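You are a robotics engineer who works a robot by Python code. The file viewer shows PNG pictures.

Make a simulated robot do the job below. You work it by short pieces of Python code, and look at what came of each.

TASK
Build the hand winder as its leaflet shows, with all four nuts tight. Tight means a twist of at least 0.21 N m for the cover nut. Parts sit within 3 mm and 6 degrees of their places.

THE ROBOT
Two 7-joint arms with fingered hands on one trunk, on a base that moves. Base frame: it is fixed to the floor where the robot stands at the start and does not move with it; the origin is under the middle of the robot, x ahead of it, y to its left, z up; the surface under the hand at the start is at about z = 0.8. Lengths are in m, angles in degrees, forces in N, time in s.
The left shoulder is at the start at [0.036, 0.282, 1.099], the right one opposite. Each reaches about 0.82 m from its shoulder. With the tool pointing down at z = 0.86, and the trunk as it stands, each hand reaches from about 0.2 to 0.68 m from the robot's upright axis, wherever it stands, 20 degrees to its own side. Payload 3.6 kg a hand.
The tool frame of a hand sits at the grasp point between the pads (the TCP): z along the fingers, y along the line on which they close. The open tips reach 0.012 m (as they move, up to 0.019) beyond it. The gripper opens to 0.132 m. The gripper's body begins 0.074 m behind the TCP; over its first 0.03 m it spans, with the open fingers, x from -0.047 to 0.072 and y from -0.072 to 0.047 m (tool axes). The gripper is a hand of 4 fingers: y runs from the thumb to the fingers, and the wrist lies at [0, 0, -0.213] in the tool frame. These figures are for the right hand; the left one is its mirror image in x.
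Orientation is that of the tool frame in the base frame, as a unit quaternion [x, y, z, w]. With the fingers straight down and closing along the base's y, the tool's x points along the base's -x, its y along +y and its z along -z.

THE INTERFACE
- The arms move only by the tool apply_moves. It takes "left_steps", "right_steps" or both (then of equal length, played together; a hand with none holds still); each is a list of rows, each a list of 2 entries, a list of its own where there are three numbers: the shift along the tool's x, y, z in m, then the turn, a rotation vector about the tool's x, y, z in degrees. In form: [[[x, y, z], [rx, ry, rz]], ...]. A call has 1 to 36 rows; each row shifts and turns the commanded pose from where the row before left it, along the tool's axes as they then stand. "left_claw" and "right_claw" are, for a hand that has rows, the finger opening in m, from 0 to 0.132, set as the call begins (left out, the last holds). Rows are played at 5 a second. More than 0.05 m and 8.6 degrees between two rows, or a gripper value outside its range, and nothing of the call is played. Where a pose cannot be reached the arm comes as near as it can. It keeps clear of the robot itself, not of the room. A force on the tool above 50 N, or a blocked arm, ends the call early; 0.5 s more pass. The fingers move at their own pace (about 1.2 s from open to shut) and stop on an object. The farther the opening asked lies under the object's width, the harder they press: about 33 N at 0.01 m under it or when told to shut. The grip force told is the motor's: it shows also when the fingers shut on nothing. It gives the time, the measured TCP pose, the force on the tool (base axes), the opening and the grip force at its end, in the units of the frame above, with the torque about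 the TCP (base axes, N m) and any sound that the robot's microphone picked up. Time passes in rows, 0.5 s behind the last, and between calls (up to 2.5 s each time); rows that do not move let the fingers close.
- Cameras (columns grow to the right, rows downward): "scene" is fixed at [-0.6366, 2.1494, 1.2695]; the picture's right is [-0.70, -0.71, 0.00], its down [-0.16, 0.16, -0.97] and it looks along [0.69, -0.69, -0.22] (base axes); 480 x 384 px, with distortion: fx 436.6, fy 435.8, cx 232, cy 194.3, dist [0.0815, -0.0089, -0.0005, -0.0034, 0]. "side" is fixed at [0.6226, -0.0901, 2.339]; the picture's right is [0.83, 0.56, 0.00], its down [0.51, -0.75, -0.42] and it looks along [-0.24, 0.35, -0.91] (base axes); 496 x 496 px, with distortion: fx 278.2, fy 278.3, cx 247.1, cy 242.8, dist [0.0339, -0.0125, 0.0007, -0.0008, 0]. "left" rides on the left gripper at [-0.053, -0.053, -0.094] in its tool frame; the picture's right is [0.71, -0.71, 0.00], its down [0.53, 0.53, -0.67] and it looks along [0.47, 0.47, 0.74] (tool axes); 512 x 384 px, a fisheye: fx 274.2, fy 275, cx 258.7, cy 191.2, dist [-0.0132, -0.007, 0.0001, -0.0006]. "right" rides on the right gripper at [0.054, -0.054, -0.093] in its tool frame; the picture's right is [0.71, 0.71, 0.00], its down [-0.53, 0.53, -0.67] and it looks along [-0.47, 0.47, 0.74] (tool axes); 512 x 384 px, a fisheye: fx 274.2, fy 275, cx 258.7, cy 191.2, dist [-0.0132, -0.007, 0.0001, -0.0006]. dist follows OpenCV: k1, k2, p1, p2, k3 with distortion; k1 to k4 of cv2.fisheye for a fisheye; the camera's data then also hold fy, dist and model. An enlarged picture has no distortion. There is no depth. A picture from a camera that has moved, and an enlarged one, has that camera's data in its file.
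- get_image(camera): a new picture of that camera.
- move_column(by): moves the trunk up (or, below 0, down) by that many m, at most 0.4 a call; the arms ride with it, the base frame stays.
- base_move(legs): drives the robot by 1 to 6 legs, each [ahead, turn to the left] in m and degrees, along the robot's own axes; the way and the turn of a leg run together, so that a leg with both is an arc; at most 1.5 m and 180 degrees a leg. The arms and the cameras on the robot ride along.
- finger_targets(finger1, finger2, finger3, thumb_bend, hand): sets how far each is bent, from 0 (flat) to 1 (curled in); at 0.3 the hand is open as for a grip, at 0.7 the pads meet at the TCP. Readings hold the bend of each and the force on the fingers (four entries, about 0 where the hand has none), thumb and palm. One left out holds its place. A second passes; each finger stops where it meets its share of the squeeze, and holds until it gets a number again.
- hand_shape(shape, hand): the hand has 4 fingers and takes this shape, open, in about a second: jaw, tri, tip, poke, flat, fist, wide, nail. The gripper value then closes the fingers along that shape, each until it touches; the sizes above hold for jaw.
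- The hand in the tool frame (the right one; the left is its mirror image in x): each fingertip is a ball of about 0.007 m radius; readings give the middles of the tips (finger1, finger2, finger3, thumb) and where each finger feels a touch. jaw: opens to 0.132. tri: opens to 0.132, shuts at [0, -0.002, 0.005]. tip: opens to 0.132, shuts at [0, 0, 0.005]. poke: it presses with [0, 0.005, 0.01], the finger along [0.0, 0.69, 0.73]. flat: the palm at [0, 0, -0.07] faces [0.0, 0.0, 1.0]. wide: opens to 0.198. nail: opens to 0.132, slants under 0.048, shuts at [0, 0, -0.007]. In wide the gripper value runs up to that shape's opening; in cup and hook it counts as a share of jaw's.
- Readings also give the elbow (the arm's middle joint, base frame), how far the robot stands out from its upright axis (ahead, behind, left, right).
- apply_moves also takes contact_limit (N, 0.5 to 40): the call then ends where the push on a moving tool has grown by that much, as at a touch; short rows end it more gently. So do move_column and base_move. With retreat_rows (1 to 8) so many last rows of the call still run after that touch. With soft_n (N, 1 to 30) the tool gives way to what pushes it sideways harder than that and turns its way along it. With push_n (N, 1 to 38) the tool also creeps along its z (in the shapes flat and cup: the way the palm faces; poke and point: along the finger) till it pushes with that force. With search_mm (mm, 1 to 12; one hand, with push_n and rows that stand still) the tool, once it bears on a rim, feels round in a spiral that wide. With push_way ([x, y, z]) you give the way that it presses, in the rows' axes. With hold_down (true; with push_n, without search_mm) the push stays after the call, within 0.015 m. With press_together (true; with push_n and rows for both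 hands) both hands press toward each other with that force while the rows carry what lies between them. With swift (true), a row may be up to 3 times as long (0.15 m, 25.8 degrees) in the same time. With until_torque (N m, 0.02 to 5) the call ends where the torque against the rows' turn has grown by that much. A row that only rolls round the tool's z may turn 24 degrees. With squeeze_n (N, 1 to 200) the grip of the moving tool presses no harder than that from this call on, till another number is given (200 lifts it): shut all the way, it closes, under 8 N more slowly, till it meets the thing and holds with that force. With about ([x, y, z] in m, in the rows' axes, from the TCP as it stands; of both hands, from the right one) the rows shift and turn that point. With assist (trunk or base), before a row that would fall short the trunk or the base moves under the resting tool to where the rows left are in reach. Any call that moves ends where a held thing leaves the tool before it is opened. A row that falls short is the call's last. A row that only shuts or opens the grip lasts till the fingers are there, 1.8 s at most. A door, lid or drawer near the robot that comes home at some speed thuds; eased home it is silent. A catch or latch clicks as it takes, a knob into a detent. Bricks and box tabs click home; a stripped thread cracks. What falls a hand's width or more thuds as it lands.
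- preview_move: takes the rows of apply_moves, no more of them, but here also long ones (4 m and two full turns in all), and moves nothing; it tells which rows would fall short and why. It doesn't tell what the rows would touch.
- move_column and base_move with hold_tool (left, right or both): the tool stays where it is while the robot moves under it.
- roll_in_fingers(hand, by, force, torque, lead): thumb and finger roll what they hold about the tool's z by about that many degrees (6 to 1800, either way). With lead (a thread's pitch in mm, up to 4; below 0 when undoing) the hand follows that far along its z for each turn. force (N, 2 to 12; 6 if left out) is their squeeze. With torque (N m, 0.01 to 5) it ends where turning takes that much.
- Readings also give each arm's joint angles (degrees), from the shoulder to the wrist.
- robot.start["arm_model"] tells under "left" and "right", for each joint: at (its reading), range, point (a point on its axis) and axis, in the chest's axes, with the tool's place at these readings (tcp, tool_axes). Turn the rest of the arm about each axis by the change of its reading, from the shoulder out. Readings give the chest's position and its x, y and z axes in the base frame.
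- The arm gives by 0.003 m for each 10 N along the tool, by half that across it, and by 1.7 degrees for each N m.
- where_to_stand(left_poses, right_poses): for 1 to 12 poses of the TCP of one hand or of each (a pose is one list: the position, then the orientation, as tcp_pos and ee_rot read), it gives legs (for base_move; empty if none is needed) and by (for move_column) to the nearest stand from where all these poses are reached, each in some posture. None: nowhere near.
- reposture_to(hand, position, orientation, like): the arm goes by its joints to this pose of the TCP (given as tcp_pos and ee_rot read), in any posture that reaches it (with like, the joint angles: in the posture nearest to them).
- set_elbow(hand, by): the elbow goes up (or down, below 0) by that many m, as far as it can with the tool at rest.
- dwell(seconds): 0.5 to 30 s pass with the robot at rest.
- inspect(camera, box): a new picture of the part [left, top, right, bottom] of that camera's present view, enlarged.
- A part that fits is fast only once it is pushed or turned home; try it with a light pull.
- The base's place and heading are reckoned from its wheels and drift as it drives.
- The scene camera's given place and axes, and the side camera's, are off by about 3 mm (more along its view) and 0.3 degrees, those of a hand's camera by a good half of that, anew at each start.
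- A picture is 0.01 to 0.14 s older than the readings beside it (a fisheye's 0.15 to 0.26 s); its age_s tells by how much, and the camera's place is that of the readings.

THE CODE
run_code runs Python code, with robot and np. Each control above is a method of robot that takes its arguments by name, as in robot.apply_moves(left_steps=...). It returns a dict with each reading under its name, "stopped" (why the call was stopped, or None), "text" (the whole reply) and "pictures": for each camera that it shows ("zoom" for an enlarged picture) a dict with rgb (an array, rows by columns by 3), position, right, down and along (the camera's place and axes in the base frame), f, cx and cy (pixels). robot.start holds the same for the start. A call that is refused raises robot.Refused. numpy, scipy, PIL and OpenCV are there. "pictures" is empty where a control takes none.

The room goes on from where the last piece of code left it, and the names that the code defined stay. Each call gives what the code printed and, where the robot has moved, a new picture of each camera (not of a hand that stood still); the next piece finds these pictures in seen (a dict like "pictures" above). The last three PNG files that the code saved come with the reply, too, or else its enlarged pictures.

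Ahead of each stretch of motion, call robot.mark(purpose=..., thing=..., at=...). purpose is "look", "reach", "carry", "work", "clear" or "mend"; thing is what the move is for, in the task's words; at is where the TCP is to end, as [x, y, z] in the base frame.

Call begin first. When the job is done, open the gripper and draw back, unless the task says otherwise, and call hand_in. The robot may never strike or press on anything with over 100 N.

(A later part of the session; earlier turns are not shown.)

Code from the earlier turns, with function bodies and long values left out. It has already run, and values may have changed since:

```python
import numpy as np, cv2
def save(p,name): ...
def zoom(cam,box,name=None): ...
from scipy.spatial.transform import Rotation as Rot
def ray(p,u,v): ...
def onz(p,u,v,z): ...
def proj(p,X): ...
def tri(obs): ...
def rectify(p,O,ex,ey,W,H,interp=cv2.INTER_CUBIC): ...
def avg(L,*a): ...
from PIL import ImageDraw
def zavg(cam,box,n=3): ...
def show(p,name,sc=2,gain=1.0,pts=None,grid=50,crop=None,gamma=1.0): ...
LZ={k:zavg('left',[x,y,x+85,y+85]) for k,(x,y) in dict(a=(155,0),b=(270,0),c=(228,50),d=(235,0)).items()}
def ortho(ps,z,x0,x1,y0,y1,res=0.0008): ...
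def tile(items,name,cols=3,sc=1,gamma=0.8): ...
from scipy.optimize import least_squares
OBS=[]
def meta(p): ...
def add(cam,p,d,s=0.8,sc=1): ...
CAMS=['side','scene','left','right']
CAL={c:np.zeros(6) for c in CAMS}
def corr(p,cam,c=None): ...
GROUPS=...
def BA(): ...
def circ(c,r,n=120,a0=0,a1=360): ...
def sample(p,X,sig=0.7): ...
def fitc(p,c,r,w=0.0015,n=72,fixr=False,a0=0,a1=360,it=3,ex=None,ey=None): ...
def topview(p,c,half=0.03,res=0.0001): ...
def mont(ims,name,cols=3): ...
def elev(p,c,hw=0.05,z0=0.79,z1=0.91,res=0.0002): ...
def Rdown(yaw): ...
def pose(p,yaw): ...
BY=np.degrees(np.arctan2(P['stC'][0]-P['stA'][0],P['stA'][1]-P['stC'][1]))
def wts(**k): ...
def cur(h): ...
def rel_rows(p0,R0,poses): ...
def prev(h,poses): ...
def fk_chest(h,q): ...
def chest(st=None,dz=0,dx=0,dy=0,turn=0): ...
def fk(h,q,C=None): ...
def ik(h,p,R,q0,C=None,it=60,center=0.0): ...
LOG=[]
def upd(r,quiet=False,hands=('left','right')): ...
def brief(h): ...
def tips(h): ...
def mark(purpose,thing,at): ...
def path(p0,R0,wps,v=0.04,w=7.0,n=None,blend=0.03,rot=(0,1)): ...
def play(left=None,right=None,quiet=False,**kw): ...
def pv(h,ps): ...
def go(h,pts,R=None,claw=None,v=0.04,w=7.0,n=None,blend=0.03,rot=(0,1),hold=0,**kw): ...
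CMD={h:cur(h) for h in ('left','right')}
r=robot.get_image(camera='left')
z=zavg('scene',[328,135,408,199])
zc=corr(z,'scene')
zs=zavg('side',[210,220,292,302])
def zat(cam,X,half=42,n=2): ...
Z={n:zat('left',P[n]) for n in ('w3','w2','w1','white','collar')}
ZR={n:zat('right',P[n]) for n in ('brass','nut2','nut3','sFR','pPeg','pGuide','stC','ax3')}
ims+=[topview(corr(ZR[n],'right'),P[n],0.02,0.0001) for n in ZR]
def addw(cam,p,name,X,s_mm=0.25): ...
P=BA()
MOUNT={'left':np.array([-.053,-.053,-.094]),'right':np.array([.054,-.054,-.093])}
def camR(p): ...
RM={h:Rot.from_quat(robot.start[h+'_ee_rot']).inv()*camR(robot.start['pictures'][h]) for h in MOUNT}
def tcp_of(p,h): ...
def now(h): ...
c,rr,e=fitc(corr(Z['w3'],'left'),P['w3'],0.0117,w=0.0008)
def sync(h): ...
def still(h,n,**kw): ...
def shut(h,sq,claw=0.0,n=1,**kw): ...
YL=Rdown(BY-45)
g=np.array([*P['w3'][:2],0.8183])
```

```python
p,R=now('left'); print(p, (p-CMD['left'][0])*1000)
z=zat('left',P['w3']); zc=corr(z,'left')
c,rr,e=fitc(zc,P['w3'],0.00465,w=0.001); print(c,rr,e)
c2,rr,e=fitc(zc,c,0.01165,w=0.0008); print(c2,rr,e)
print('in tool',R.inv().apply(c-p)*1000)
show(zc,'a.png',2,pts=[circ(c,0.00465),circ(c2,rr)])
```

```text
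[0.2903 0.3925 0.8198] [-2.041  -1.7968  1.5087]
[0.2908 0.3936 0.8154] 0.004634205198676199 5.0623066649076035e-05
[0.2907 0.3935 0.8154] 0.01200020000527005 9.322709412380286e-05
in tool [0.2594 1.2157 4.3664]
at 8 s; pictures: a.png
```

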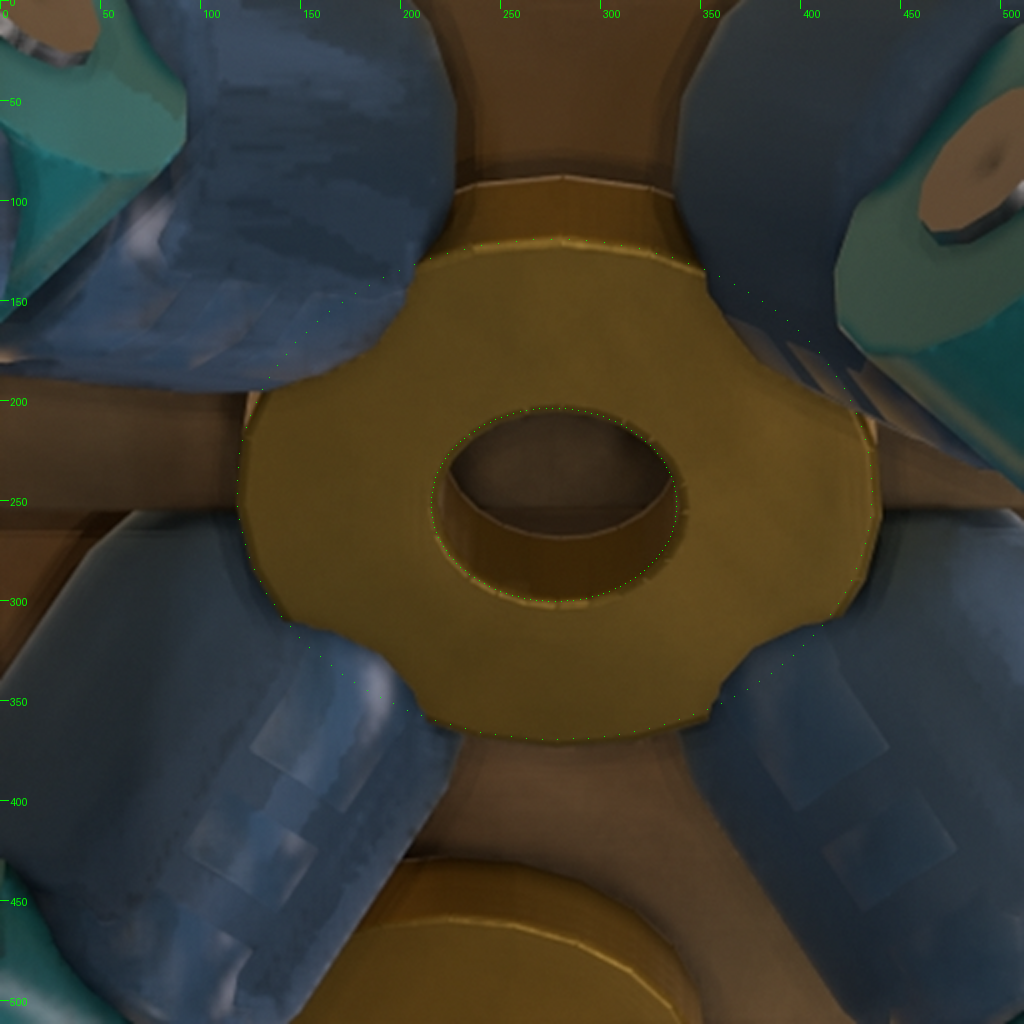

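```python
ims=[]
for n,r0 in (('w2',.00465),('collar',.0043),('w1',.00465),('white',.0043)):
    z=zat('left',P[n]); zc=corr(z,'left'); c,rr,e=fitc(zc,P[n],r0,w=0.002); print(n,(c-P[n])*1000,rr,e); ims.append(topview(zc,P[n],0.02,0.0001))
mont(ims,'a.png',4)
for l in LOG: print(l['clock'],l['left_tcp_pos'],l['right_tcp_pos'],l['left_ee_rot'],l['left_joint angles'],l['chest position'])
```

```text
w2 [-1.42   -0.8216  0.    ] 0.0045714584757173115 8.992373904243955e-05
collar [-0.9661 -1.7146  0.    ] 0.004535945541228159 0.0003097956510766846
w1 [-1.4803 -0.3202  0.    ] 0.004470943261107376 9.093772151731486e-05
white [-0.3036 -1.5815  0.    ] 0.004313121352334181 6.932848579319313e-05
2.2 [0.3273, 0.4775, 1.1027] [0.3543, 0.0059, 1.0519] [0.0, 1.0, 0.0, -0.001] [10.5, 101.1, 5.0, 114.0, -73.7, 98.3, -62.1] [0.0044, 0.0003, 1.1983]
5.2 [0.2917, 0.3948, 0.8689] [0.5515, -0.1136, 0.9271] [0.306, 0.952, 0.001, 0.001] [7.6, 76.8, -25.0, 129.4, -112.0, 84.5, -79.3] [0.0041, -0.0008, 1.1999]
6.3 [0.2922, 0.3937, 0.8207] [0.5516, -0.1136, 0.927] [0.309, 0.951, 0.001, -0.001] [6.7, 71.7, -30.6, 124.4, -119.2, 81.3, -81.6] [0.0041, -0.0009, 1.1999]
7.9 [0.2902, 0.3941, 0.8195] [0.5515, -0.1136, 0.9271] [0.309, 0.951, 0.001, -0.001] [6.6, 71.8, -30.5, 124.5, -119.2, 81.2, -81.5] [0.0041, -0.0008, 1.1999]
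at 8 s; pictures: a.png
```

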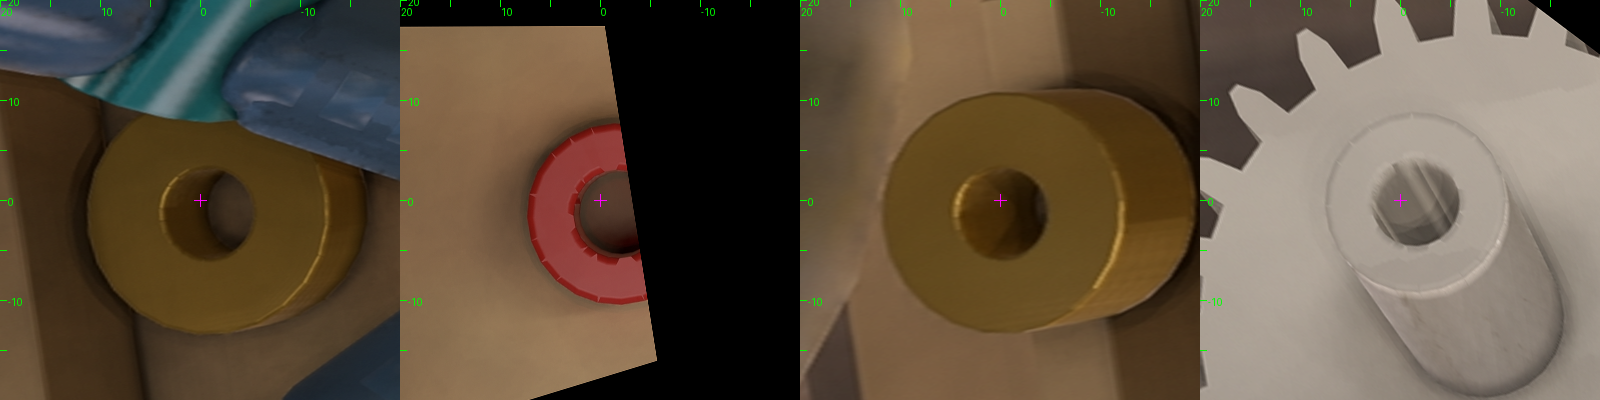

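```python
HELD={}
def carry(h,to,zt,R=None,v=0.04,blend=0.035,**kw):
    p0=CMD[h][0]
    return go(h,[[p0[0],p0[1],zt],[to[0],to[1],zt],to],R,v=v,blend=blend,rot=(0.12,0.9),**kw)
t=np.array([*P['ax3'][:2],0.880])
ps=path(*CMD['left'],([[*CMD['left'][0][:2],.912],[*t[:2],.912],t],YL)); pv('left',ps)
mark('carry','washer',[*t[:2],0.826])
carry('left',t,0.912,YL)
```

```text
every row is in reach
t 11.3 stopped None ['left_touch: [[-0.0113, 0.0011, 0.0047], [0.0008, 0.0121, 0.0054], [0.0114, -0.0006, 0.005], [-0.0012, -0.0111, 0.0053]]', "left joints allow a turn about the tool's z of: [130.0, -220.0]"]
  left [0.3712 0.0663 0.8826] err [-4.1 -0.4  2.6] [-0.29 -0.15 -0.51] F [0.5, -0.4, 0.0] M [0.04, 0.0, -0.01] w 0.0197 grip 8.3 [6.5, 6.5, 6.3, 0.0, 6.4, 0.0] q [  61   28  -66  106 -114   96  -42]
at 11 s; pictures: scene, left, side
```

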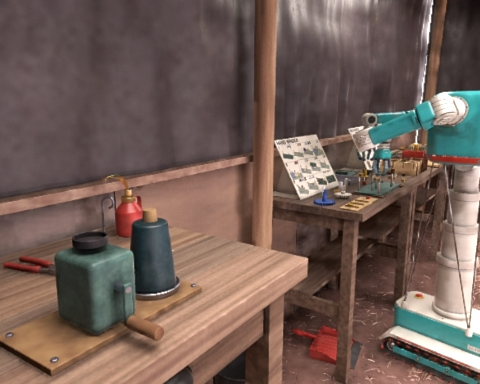

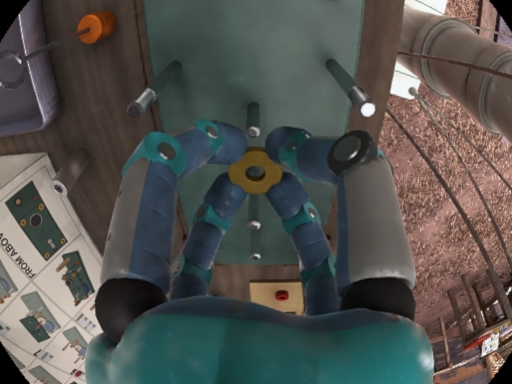

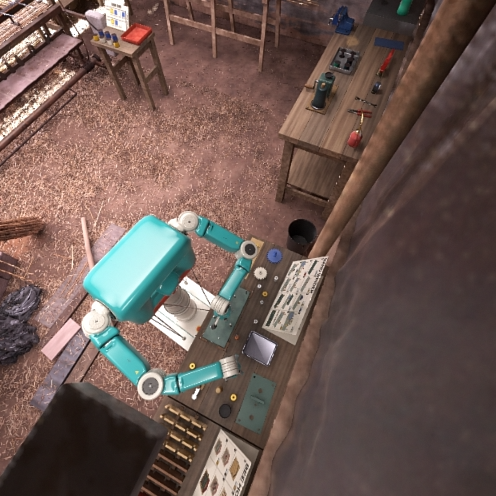

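```python
def look(h,names,half=0.012,res=0.00006,PP=None,name='a.png',cols=5,extra=[]):
    PP=P if PP is None else PP; Z={}; ims=[]
    for n in names:
        Z[n]=zat(h,PP[n]); im=topview(corr(Z[n],h),PP[n],half,res); ImageDraw.Draw(im).text((im.width-50,im.height-14),n,fill=(255,255,0)); ims.append(im)
    mont(ims+extra,name,cols); return Z
p,R=now('left'); print(p,(p-CMD['left'][0])*1000,(R*CMD['left'][1].inv()).as_rotvec(degrees=True))
Z=look('left',['ax3','ax2','ax1','stC','stD'])
for n,r0 in dict(ax3=.0027,ax2=.0027,ax1=.0027,stC=.003,stD=.003).items():
    c,rr,e=fitc(corr(Z[n],'left'),P[n],r0,w=0.002,fixr=True); print(n,((c-P[n])*1000).round(2),e)
z=zat('left',p-[0,0,.004]); zc=corr(z,'left')
c,rr,e=fitc(zc,p+R.apply([.0003,.0012,.0044]),0.00465,w=0.001); print(c,rr,e,R.inv().apply(c-p)*1000)
show(zc,'b.png',2,pts=[circ(c,rr),circ(c,.012)])
```

```text
[0.3719 0.0656 0.8837] [-3.3744 -1.1188  3.7029] [-0.1146 -0.2442 -0.2578]
ax3 [ 0.58 -2.55  0.  ] 0.0003015399224634267
ax2 [-0.12 -0.45  0.  ] 0.0002496721812513526
ax1 [-1.25 -0.18  0.  ] 7.993479975723281e-05
stC [-0.   -1.28  0.  ] 3.902503760716269e-05
stD [-1.03 -1.66  0.  ] 3.7774238015554028e-06
[0.3724 0.0668 0.8793] 0.004598496256270241 3.551961673590546e-05 [0.325  1.2915 4.4   ]
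at 11 s; pictures: a.png, b.png
```

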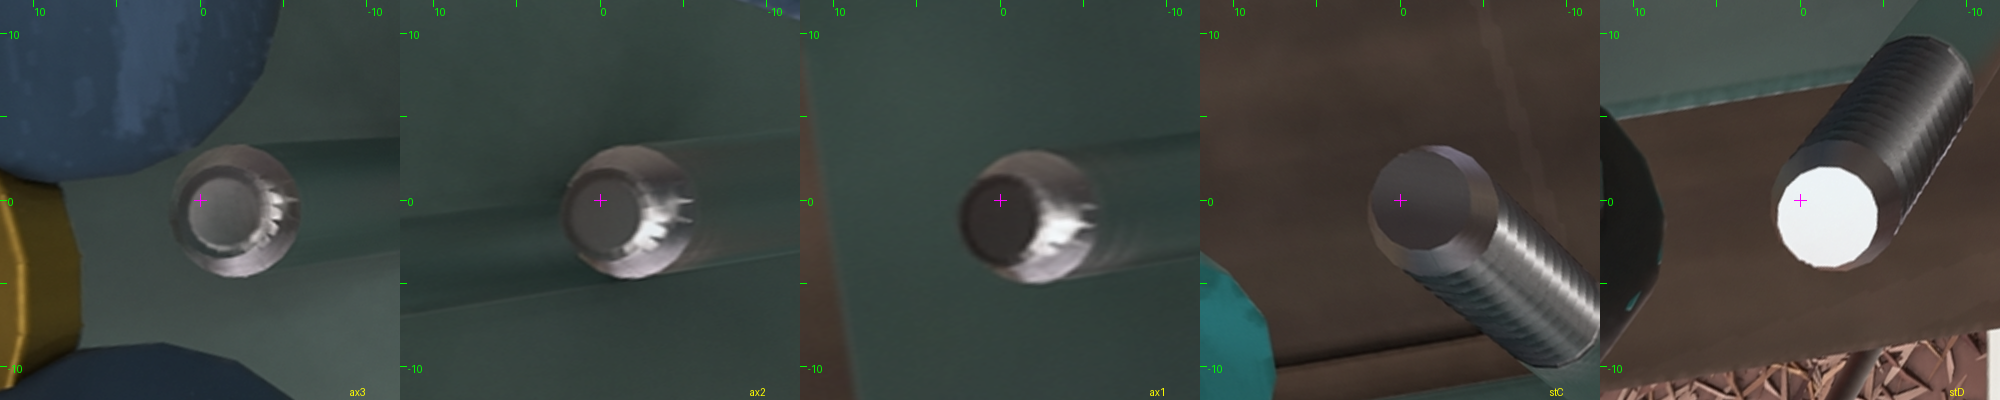

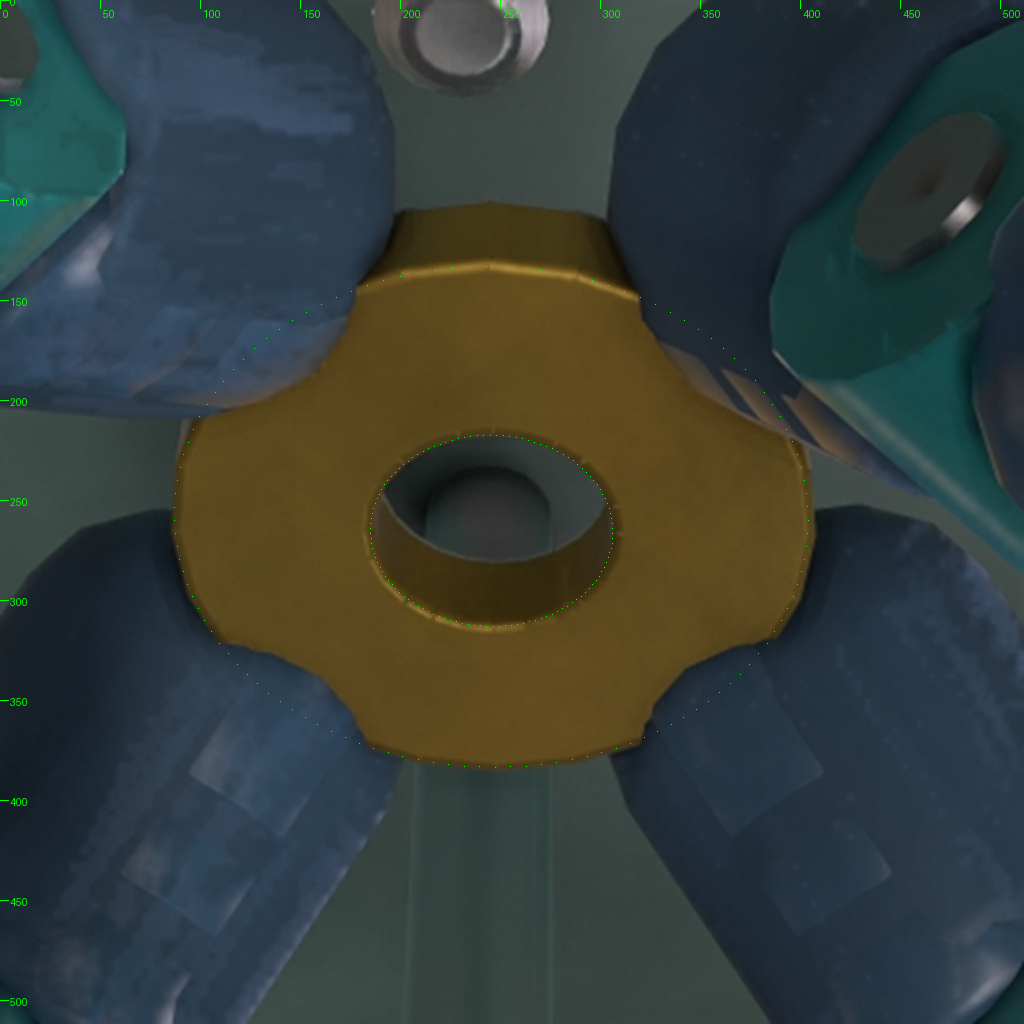

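```python
VIEW={}
def vkey(p,cam): return (cam,)+tuple(np.round(np.r_[p['position'],p['along']],4))
def _app(p,c):
    R=camR(p).as_matrix(); q=dict(p); q['position']=np.array(p['position'])+R@c[:3]
    R2=R@Rot.from_rotvec(c[3:]).as_matrix(); q['right'],q['down'],q['along']=R2[:,0],R2[:,1],R2[:,2]; return q
def corr(p,cam,c=None,v=None):
    c=CAL[cam] if c is None else c
    if v is None: v=VIEW.get(vkey(p,cam),np.zeros(6))
    return _app(p,c+v)
SV=np.array([.0008]*3+[np.radians(.13)]*3)
def BA(verbose=True):
    names=sorted({o[2] for o in OBS}); keys=sorted({vkey(o[1],o[0]) for o in OBS if o[0] in('left','right')})
    nv=len(keys); off=24+6*nv
    x0=np.concatenate([CAL[c] for c in CAMS]+[VIEW.get(k,np.zeros(6)) for k in keys]+[P[n] for n in names])
    ci=np.array([CAMS.index(o[0]) for o in OBS]); vi=np.array([keys.index(vkey(o[1],o[0])) if o[0] in('left','right') else nv for o in OBS]); pi=np.array([names.index(o[2]) for o in OBS])
    R0=np.array([camR(o[1]).as_matrix() for o in OBS]); C0=np.array([o[1]['position'] for o in OBS]); 
    F=np.array([o[1]['f'] for o in OBS]); UV=np.array([[o[3]-o[1]['cx'],o[4]-o[1]['cy']] for o in OBS]); S=np.array([o[5] for o in OBS])
    def res(x,v=False):
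        cal=x[:24].reshape(4,6); V=np.r_[x[24:off].reshape(-1,6),np.zeros((1,6))]; X=x[off:].reshape(-1,3)
        c=cal[ci]+V[vi]; Y=np.einsum('nji,nj->ni',R0,X[pi]-C0)-c[:,:3]; Y=Rot.from_rotvec(c[:,3:]).inv().apply(Y)
        e=F[:,None]*Y[:,:2]/Y[:,2:]-UV
        if v:
            for o,ee,s in zip(OBS,e,S):
                if np.abs(ee).max()>2.2*s: print('  res',o[0],o[2],ee.round(1),round(s,1))
        r=[(e/S[:,None]).ravel(),(cal[:2]/([.003,.003,.005]+[np.radians(.3)]*3)).ravel(),(cal[2:]/([.0018]*3+[np.radians(.18)]*3)).ravel(),(V[:-1]/SV).ravel()]
        for g in GROUPS:
            z=np.array([X[names.index(n),2] for n in g if n in names]); r.append((z-z.mean())/0.0001)
        return np.concatenate(r)
    s=least_squares(res,x0,x_scale=0.001,loss='soft_l1'); res(s.x,verbose)
    for i,c in enumerate(CAMS):
        CAL[c]=s.x[6*i:6*i+6].copy()
        if verbose: print(c,(CAL[c][:3]*1000).round(1),np.degrees(CAL[c][3:]).round(2))
    for i,k in enumerate(keys): VIEW[k]=s.x[24+6*i:30+6*i].copy()
    for i,n in enumerate(names): P[n]=s.x[off+3*i:off+3*i+3].copy()
def px(h,Z,d,res=0.00006,c=200,W=400,s_mm=0.15,PP=None):
    PP=P if PP is None else PP
    for n,(u,v) in d.items(): addw(h,Z[n],n,PP[n]+[-(v%W+.5-c)*res,-(u%W+.5-c)*res,0],s_mm)
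def true_tcp(h,p=None):
    p=robot.get_image(camera=h)['pictures'][h] if p is None else p
    return tcp_of(_app(p,VIEW.get(vkey(p,h),np.zeros(6))),h)
px('left',Z,dict(ax3=(219,211),ax2=(605,213),ax1=(998,218),stC=(1421,200),stD=(1827,217)))
BA()
for n in ('ax1','ax2','ax3','stA','stB','stC','stD','w1','w2','w3'): print(n,P[n])
p,R=true_tcp('left'); print(p,(p-CMD['left'][0])*1000,(R*CMD['left'][1].inv()).as_rotvec(degrees=True))
zc=corr(z,'left')
for d in (.003,.0038,.0046):
    c,rr,e=fitc(zc,p+R.apply([.0003,.0012,d]),0.00465,w=0.001); print(c,rr,R.inv().apply(c-p)*1000,(P['ax3']-c)*1000)
```

```text
res scene peg [-2.4  0. ] 0.6
side [-1.2  0.5 -1.8] [0.06 0.02 0.04]
scene [-0.7 -0.  -6.2] [0.07 0.39 0.15]
left [ 1.1 -0.9  1.1] [0.08 0.   0.05]
right [ 0.   1.8 -0.3] [-0.01  0.04 -0.04]
ax1 [0.3565 0.1813 0.8452]
ax2 [0.3663 0.1193 0.8651]
ax3 [0.3748 0.0663 0.8451]
stA [0.3963 0.2339 0.8782]
stB [0.3018 0.2185 0.8782]
stC [0.427  0.0432 0.8782]
stD [0.3323 0.0281 0.8782]
w1 [0.2803 0.5105 0.8157]
w2 [0.2901 0.4371 0.8075]
w3 [0.2918 0.3942 0.8157]
[0.3723 0.0664 0.8831] [-3.0158 -0.2649  3.0583] [-0.139  -0.2746 -0.2979]
[0.3727 0.067  0.8801] 0.004511362163374915 [-0.0167  0.7132  3.0013] [  2.1158  -0.6438 -34.919 ]
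[0.3726 0.0676 0.8793] 0.0045518313549302945 [0.4249 1.1712 3.7993] [  2.1983  -1.2722 -34.119 ]
[0.3726 0.0682 0.8785] 0.004590382774543298 [0.8609 1.628  4.5974] [  2.2771  -1.8963 -33.319 ]
at 11 s; pictures: none, as the robot has not moved
```

```python
CMD['left']=(p,YL*(YL.inv()*R))
t=p+[0.0021,-0.0005,0]
mark('carry','washer',[*t[:2],0.8265])
go('left',[[*t[:2],0.862]],YL,v=0.02,n=3,quiet=True)
r=go('left',[[*t[:2],0.8265]],YL,n=8,contact_limit=3)
```

```text
t 14.4 stopped None ['left_touch: [[-0.0105, 0.0009, 0.0049], [0.0008, 0.0121, 0.0042], [0.0106, -0.0003, 0.0048], [-0.0011, -0.0112, 0.0043]]', "left joints allow a turn about the tool's z of: [130.0, -240.0]"]
  left [0.3735 0.066  0.8276] err [-0.9  0.1  1.1] [ 0.18  0.18 -0.26] F [0.0, -0.3, 0.1] M [0.0, 0.0, 0.0] w 0.0197 grip 8.2 [6.6, 6.6, 6.2, 0.0, 6.6, 0.0] q [  57   26  -71  100 -119   90  -45]
at 14 s; pictures: scene, left, side
```

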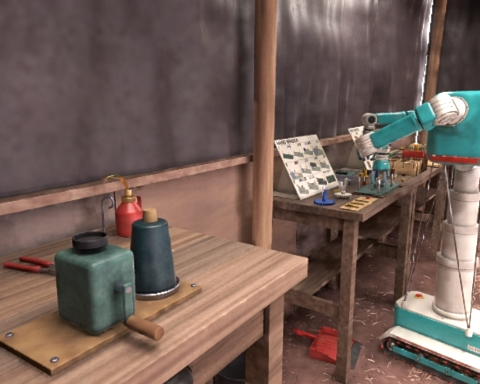

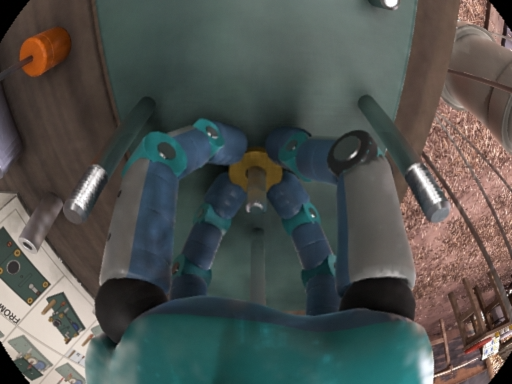

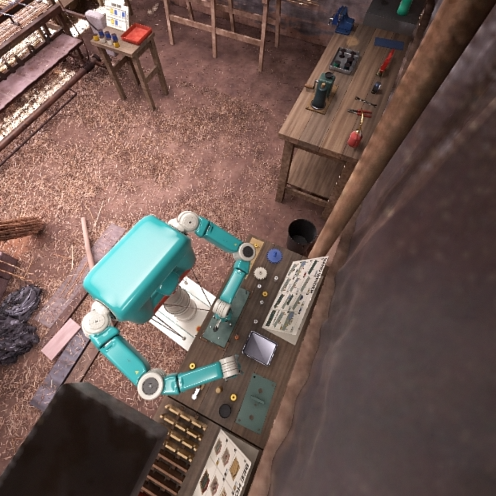

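```python
Z=look('left',['ax3','stC','stD'])
def leave(h,claw,zt,to,R=None,v=0.04,blend=0.03,mid=[],**kw):
    p0,R0=CMD[h]
    ps=[CMD[h]]+path(p0,R0,([[p0[0],p0[1],zt]]+mid+[[to[0],to[1],zt],to],R0 if R is None else R),v,7.0,None,blend,(0.2,0.92))
    return play(**{h:ps,h+'_claw':claw},**kw)
Zsave=Z
t=np.array([*P['w1'][:2],0.845])
mark('clear','washer',[*CMD['left'][0][:2],0.912])
r=still('left',1,left_claw=0.036,quiet=True)
mark('reach','washer',[*t[:2],0.8185])
carry('left',t,0.915,YL)
p,R=now('left'); print(p,(p-CMD['left'][0])*1000,(R*CMD['left'][1].inv()).as_rotvec(degrees=True))
Z=look('left',['w1','w2'],0.02,0.0001,name='b.png')
```

```text
t 19.9 stopped None ["left joints allow a turn about the tool's z of: [70.0, -270.0]"]
  left [0.2808 0.5107 0.8453] err [0.5 0.2 0.3] [ 0.07  0.22 -0.26] F [-0.4, 0.8, 0.0] M [0.0, 0.0, 0.01] w 0.0367 grip 0.0 [0.0, 0.0, 0.0, 0.1, 0.0, 0.0] q [ 18 100 -53 116 -98  53 -98]
[0.2805 0.5105 0.8454] [0.1367 0.0262 0.3589] [ 0.1073  0.0974 -0.26  ]
at 20 s; pictures: scene, left, side, a.png, b.png
```

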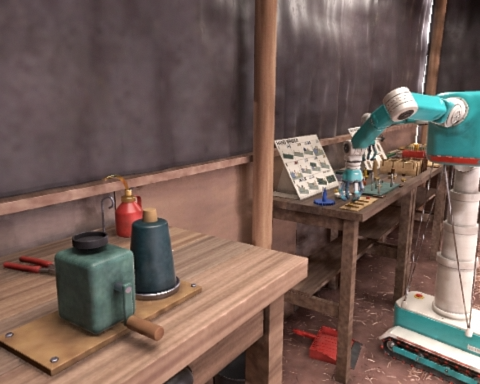

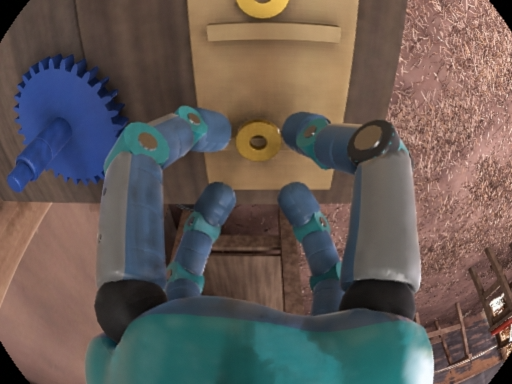

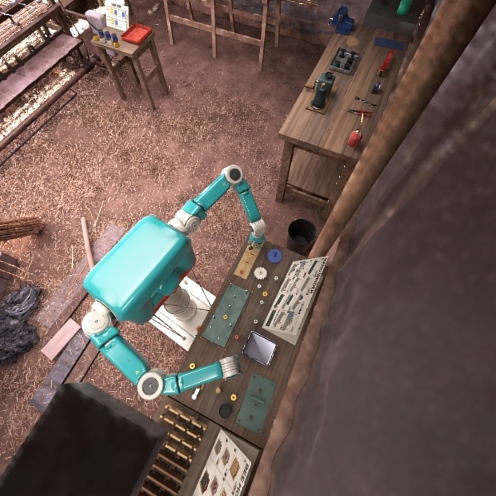

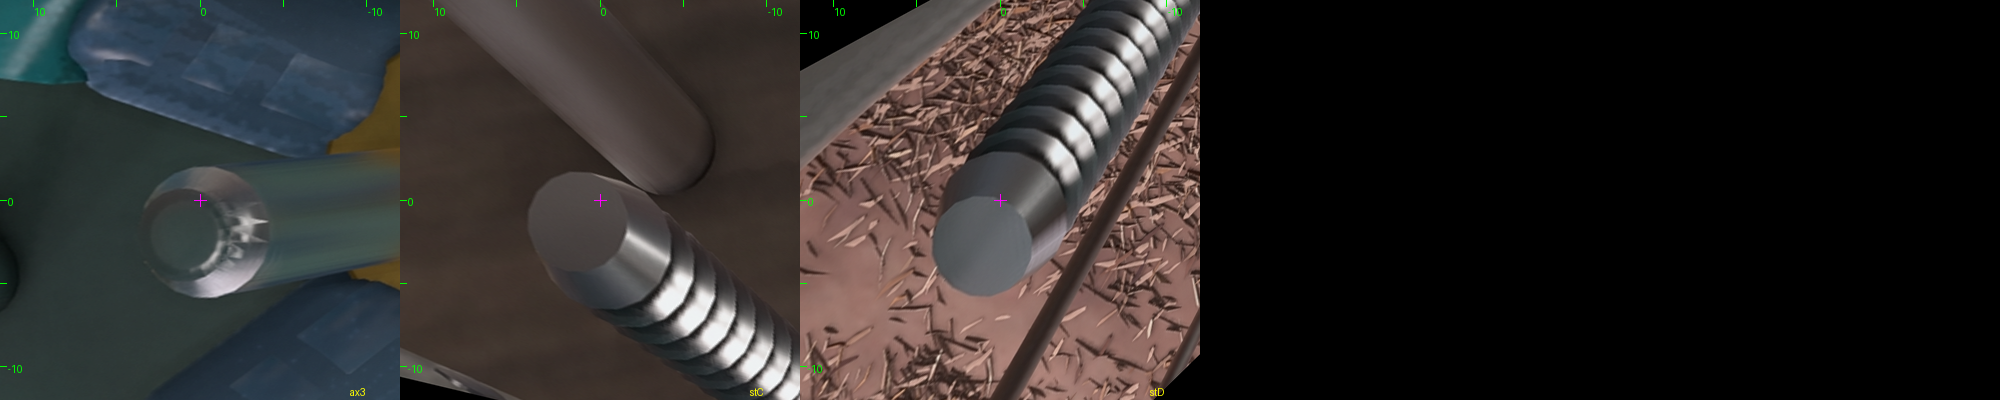

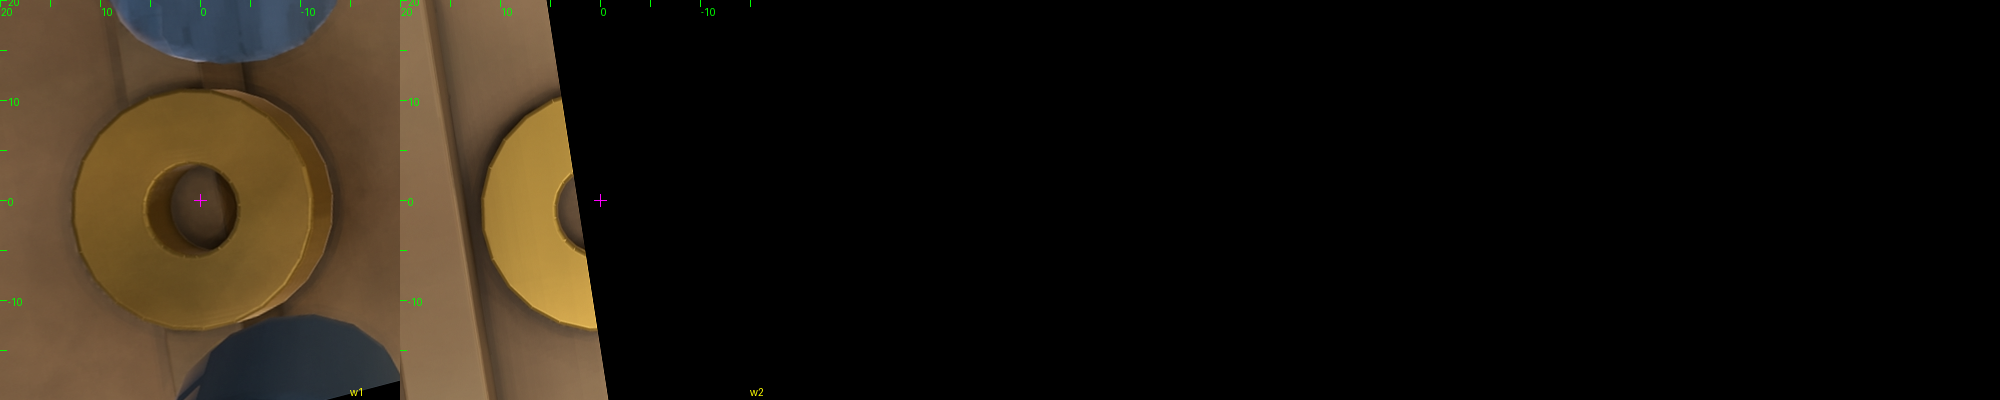

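```python
px('left',Zsave,dict(ax3=(184,234),stC=(578,222),stD=(982,246)))
c,rr,e=fitc(corr(Z['w1'],'left'),P['w1']+[-.001,.0008,0],0.0118,w=0.0008); print(c,rr,e)
addw('left',Z['w1'],'w1',c,0.1)
BA()
for n in ('ax1','ax2','ax3','stC','w1','w2','w3'): print(n,P[n])
print(fitc(corr(Z['w1'],'left'),P['w1'],0.0118,w=0.0008), fitc(corr(LZ['c'],'left'),P['w1'],0.0118,w=0.0008))
p,R=true_tcp('left'); print(p,(p-CMD['left'][0])*1000,(R*CMD['left'][1].inv()).as_rotvec(degrees=True))
for k,v in VIEW.items(): print(k[:4],(Rot.from_rotvec([0,0,0]).apply(v[:3])*1000).round(1),np.degrees(v[3:]).round(2))
```

```text
[0.2793 0.5112 0.8157] 0.011788494438863043 2.7951201095029108e-05
  res scene peg [-2.4  0. ] 0.6
side [-1.2  0.4 -1.5] [0.07 0.02 0.04]
scene [-0.8 -0.1 -6.2] [0.07 0.39 0.15]
left [ 0.6 -1.   1.2] [0.05 0.02 0.07]
right [ 0.4  2.  -0.3] [-0.01  0.04 -0.03]
ax1 [0.3562 0.1816 0.8454]
ax2 [0.366  0.1197 0.8653]
ax3 [0.3746 0.0667 0.8453]
stC [0.4268 0.0435 0.8784]
w1 [0.2801 0.5108 0.8159]
w2 [0.2899 0.4374 0.8077]
w3 [0.2916 0.3945 0.8159]
(array([0.2801, 0.5108, 0.8159]), np.float64(0.011748106785371562), np.float64(2.643665297966723e-05)) (array([0.2803, 0.5108, 0.8159]), np.float64(0.011683451586628282), np.float64(2.0357053322616313e-05))
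[0.2808 0.5103 0.8452] [ 0.4728 -0.1949  0.1821] [ 0.0918  0.0806 -0.2688]
('left', np.float64(0.3045), np.float64(0.3213), np.float64(0.9611)) [ 0.7  0.1 -0.4] [-0.    0.06 -0.04]
('left', np.float64(0.3799), np.float64(0.4271), np.float64(1.1964)) [ 0.4 -0.1 -0. ] [-0.02  0.03  0.06]
('left', np.float64(0.3831), np.float64(-0.0083), np.float64(0.9779)) [0.1 0.7 1.1] [ 0.04 -0.02  0.02]
('right', np.float64(0.2998), np.float64(-0.047), np.float64(1.1437)) [-0.1  0.2 -0.2] [ 0.02  0.02 -0.03]
('right', np.float64(0.5069), np.float64(-0.175), np.float64(1.0175)) [0.2 0.1 0.1] [-0.02 -0.    0.01]
('left', np.float64(0.2922), np.float64(0.4363), np.float64(0.9392)) [-0.3 -0.3 -0. ] [ 0.02 -0.02 -0.  ]
('left', np.float64(0.3849), np.float64(-0.008), np.float64(0.9203)) [-1.2 -0.5  0. ] [-0.01 -0.03 -0.  ]
at 20 s; pictures: none, as the robot has not moved
```

```python
CMD['left']=(p,Rot.from_rotvec([0.09,0.1,-0.26],degrees=True)*YL)
g=np.array([*P['w1'][:2],0.8183])
mark('reach','washer',g)
go('left',[g],YL,n=3,quiet=True)
shut('left',8)
t=np.array([*P['ax2'][:2],0.902])
mark('carry','washer',[*t[:2],0.8265])
carry('left',t,0.912,YL)
p,R=now('left'); print(p,(p-CMD['left'][0])*1000,(R*CMD['left'][1].inv()).as_rotvec(degrees=True))
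z=zat('left',p-[0,0,.003]); zc=corr(z,'left')
c,rr,e=fitc(zc,p+R.apply([0,.0005,.003]),0.0046,w=0.0015); print(c,rr,e,R.inv().apply(c-p)*1000)
Z=look('left',['ax2','ax3','ax1'],extra=[topview(zc,c,0.015,0.000075)])
```

```text
t 22.1 stopped None ['left_mean force: [0.26, 0.54, 0.65]', 'left_touch: [[-0.0077, 0.0035, 0.0048], [-0.003, 0.0092, 0.0046], [0.01, -0.0036, 0.0042], [0.0043, -0.0077, 0.0044]]', 'right_mean force: [0.03, -0.05, -0.04]', "left joints allow a turn about the tool's z of: [70.0, -270.0]"]
  left [0.2784 0.5128 0.8187] err [-1.7  2.   0.4] [0.29 0.15 0.22] F [0.0, 3.4, 0.6] M [-0.02, -0.02, 0.01] w 0.0198 grip 7.8 [4.3, 4.9, 4.3, 0.0, 1.2, 0.1] q [  17   96  -55  114 -101   52  -97]
  tips [[-10.9, -0.3, 3.3], [-0.2, 13.1, 4.1], [13.8, 0.0, 3.4], [0.6, -12.7, 2.5]]
t 25.8 stopped None ["left joints allow a turn about the tool's z of: [130.0, -220.0]"]
  left [0.3681 0.1207 0.9028] err [2.1 1.  0.8] [-0.04 -0.11  0.22] F [0.1, -1.2, 0.2] M [-0.01, -0.01, 0.0] w 0.0 grip 8.5 [0.1, 0.2, 0.1, 0.1, 0.0, 0.1] q [  58   37  -62  115 -112   98  -43]
[0.3673 0.1209 0.9026] [1.2116 1.2238 0.5501] [-0.0222 -0.1012  0.3062]
[0.3673 0.1211 0.8996] 0.004707192943257981 0.000195171623715824 [0.1281 0.179  2.9996]
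at 26 s; pictures: scene, left, side, a.png
```

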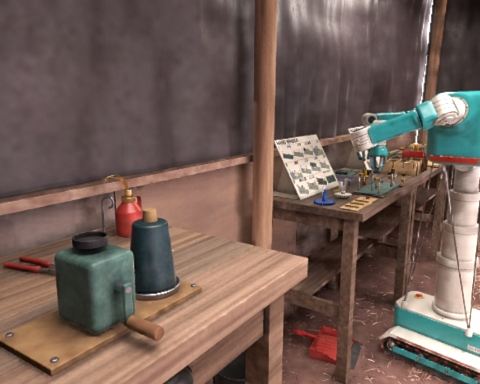

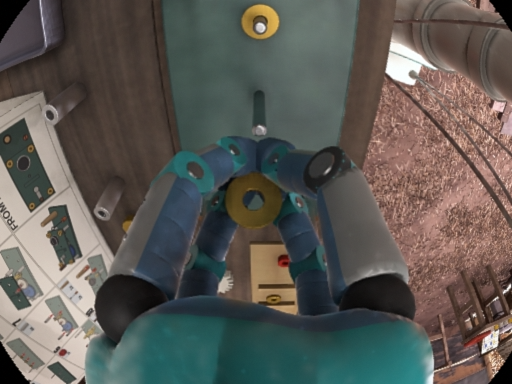

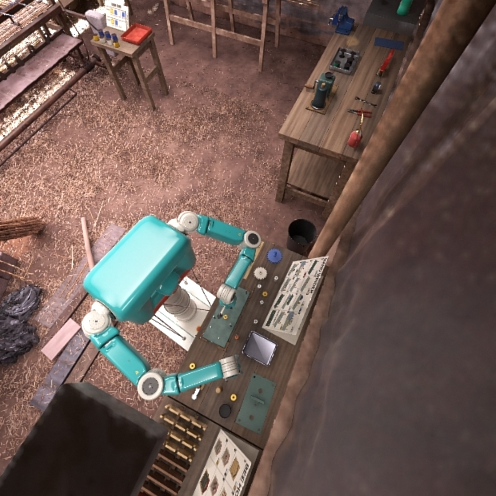

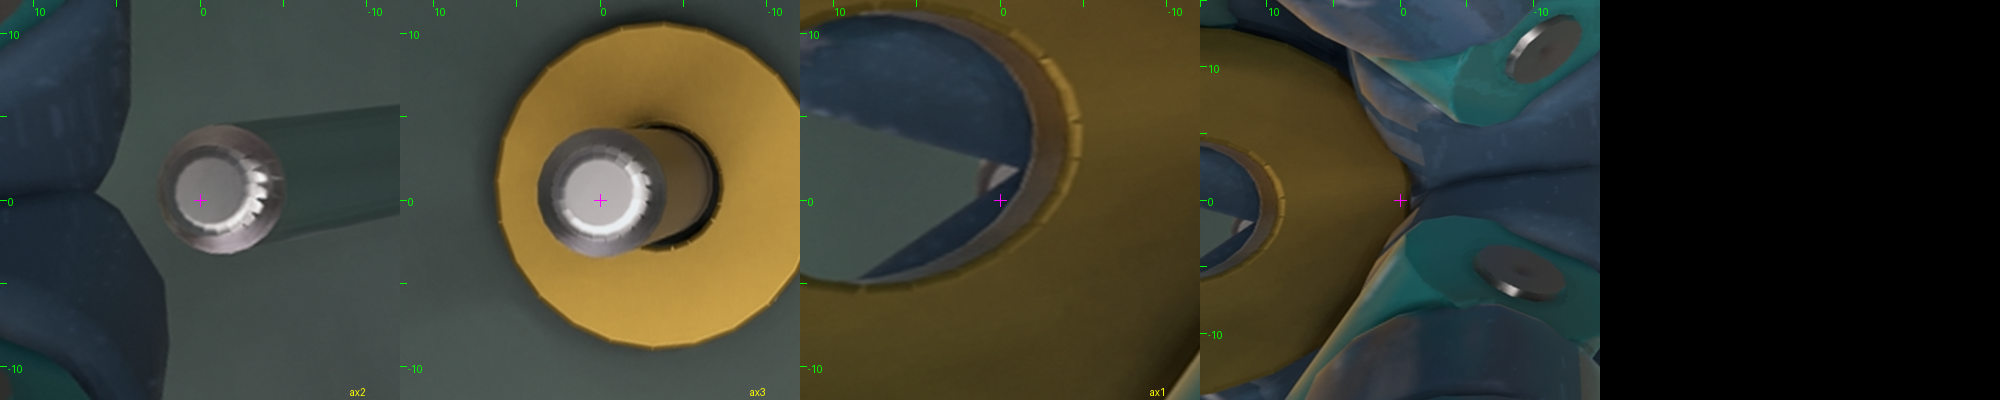

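```python
px('left',Z,dict(ax2=(211,193),ax3=(599,194)))
BA(False)
p,R=true_tcp('left'); print(p,(p-CMD['left'][0])*1000,(R*CMD['left'][1].inv()).as_rotvec(degrees=True))
z=zat('left',p+[0,0,.012],half=50); zc=corr(z,'left')
ims=[]
for d in (.010,.013,.016):
    c0=onz(zc,*proj(zc,p+[0,0,.012]),p[2]+d)
    c,rr,e=fitc(zc,c0,0.0118,w=0.003,it=5); c2,r2,e2=fitc(zc,c,0.0046,w=0.001); print(d,R.inv().apply(c-p)*1000,rr,e,R.inv().apply(c2-p)*1000,r2,e2)
    ims.append(topview(zc,p+[0,0,d],0.02,0.0001))
mont(ims,'a.png'); show(zc,'b.png',2,pts=[circ(c,rr),circ(c2,r2)])
```

```text
[0.3671 0.1209 0.9033] [1.0264 1.1935 1.331 ] [-0.0118 -0.0861  0.3036]
0.01 [ 1.4258  2.8686 -9.9999] 0.012608018446673096 0.0002749776616561884 [ 1.7193  3.4816 -9.9998] 0.004533476842993506 7.942064310231853e-05
0.013 [ -0.6144   0.7973 -12.9986] 0.012105999653421046 0.0002690303325586042 [ -1.0693   0.9389 -12.9979] 0.004441729491992739 0.00015717787728916134
0.016 [ -2.933    1.0898 -15.9953] 0.012849069256051967 0.00018573473839179796 [ -1.578    0.592  -15.9975] 0.004313907143200514 0.0001845662846323934
at 26 s; pictures: a.png, b.png
```

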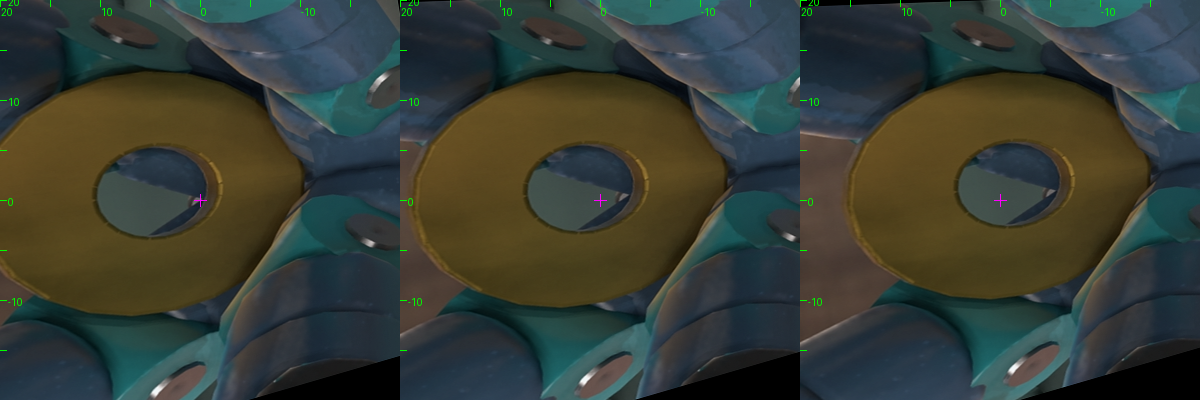

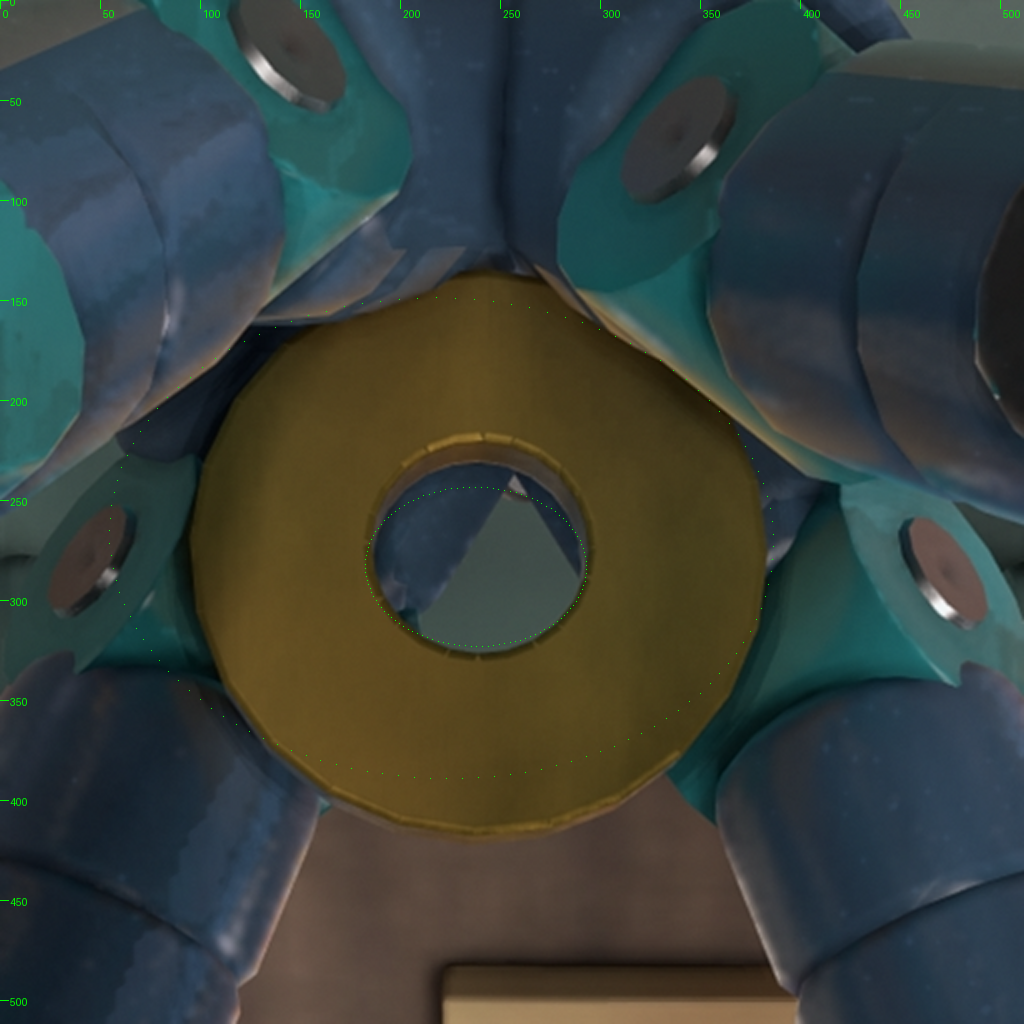

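```python
CMD['left']=(p,Rot.from_rotvec([0.1,0,0.2],degrees=True)*YL)
t=np.array([0.2945,0.359,0.826])
mark('mend','washer',[*t[:2],0.816])
carry('left',t,0.912,YL)
r=go('left',[[*t[:2],0.8135]],YL,n=5,contact_limit=2)
print(now('left')[0])
```

```text
t 28.3 stopped None ["left joints allow a turn about the tool's z of: [110.0, -270.0]"]
  left [0.2949 0.3585 0.824 ] err [ 0.4 -0.5 -2. ] [0.14 0.07 0.22] F [0.4, 0.7, 0.4] M [-0.01, -0.03, -0.03] w 0.0 grip 7.9 [0.1, 0.0, 0.0, 0.1, 0.0, 0.0] q [  28   78  -56  128 -117   73  -68]
t 29.6 stopped stopped in row 4 (left hand): the force on the tool changed by as much as was asked; the commanded pose now lies on the row's line, as far along as the tool got ["left joints allow a turn about the tool's z of: [110.0, -270.0]", "stopped in row 4 (left hand): the force on the tool changed by as much as was asked; the commanded pose now lies on the row's line, as far along as the tool got"]
  left [0.2942 0.3575 0.8184] err [0. 0. 0.] [0.14 0.07 0.22] F [0.4, -0.2, 1.6] M [0.0, -0.04, 0.0] w 0.0 grip 7.6 [0.0, 0.1, 0.1, 0.0, 0.1, 0.0] q [  27   77  -56  127 -118   73  -68]
[0.2947 0.3587 0.8196]
at 30 s; pictures: scene, left, side
```

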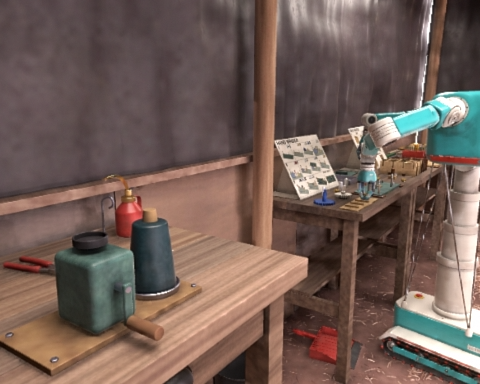

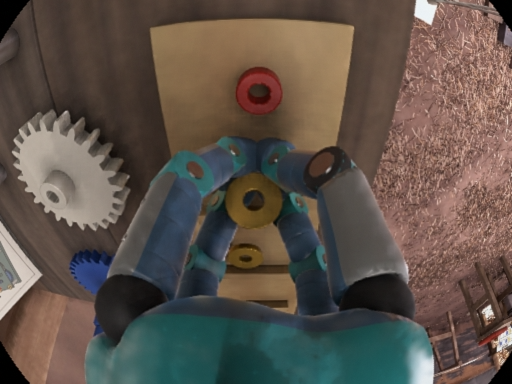

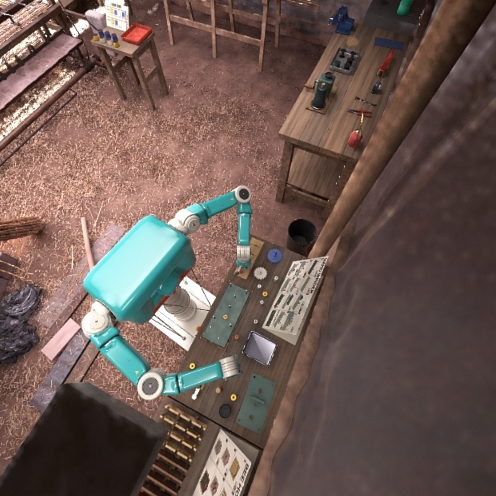

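```python
r=robot.dwell(seconds=0.5); upd(r,hands=['left']); tips('left')
z=zavg('scene',[328,160,408,224]); zc=corr(z,'scene')
Z=look('left',['collar','w2','white'],0.02,0.0001,name='b.png')
mont([elev(zc,cur('left')[0],0.05,0.79,0.87,0.0001)],'a.png',1)
```

```text
t 30.1 stopped None ['left_mean force: [0.74, 0.18, 2.3]', 'right_mean force: [0.03, 0.08, -0.04]']
  left [0.2941 0.3575 0.8184] err [-0.1  0.   0. ] [0.14 0.07 0.22] F [0.9, 0.1, 2.8] M [-0.02, -0.04, 0.0] w 0.0 grip 8.3 [0.0, 0.1, 0.0, 0.1, 0.0, 0.0] q [  27   77  -56  127 -118   73  -68]
  tips [[-5.2, -0.3, 6.0], [-0.1, 5.7, 6.0], [6.6, -0.2, 4.5], [-0.2, -5.5, 5.1]]
at 30 s; pictures: scene, side, b.png, a.png
```

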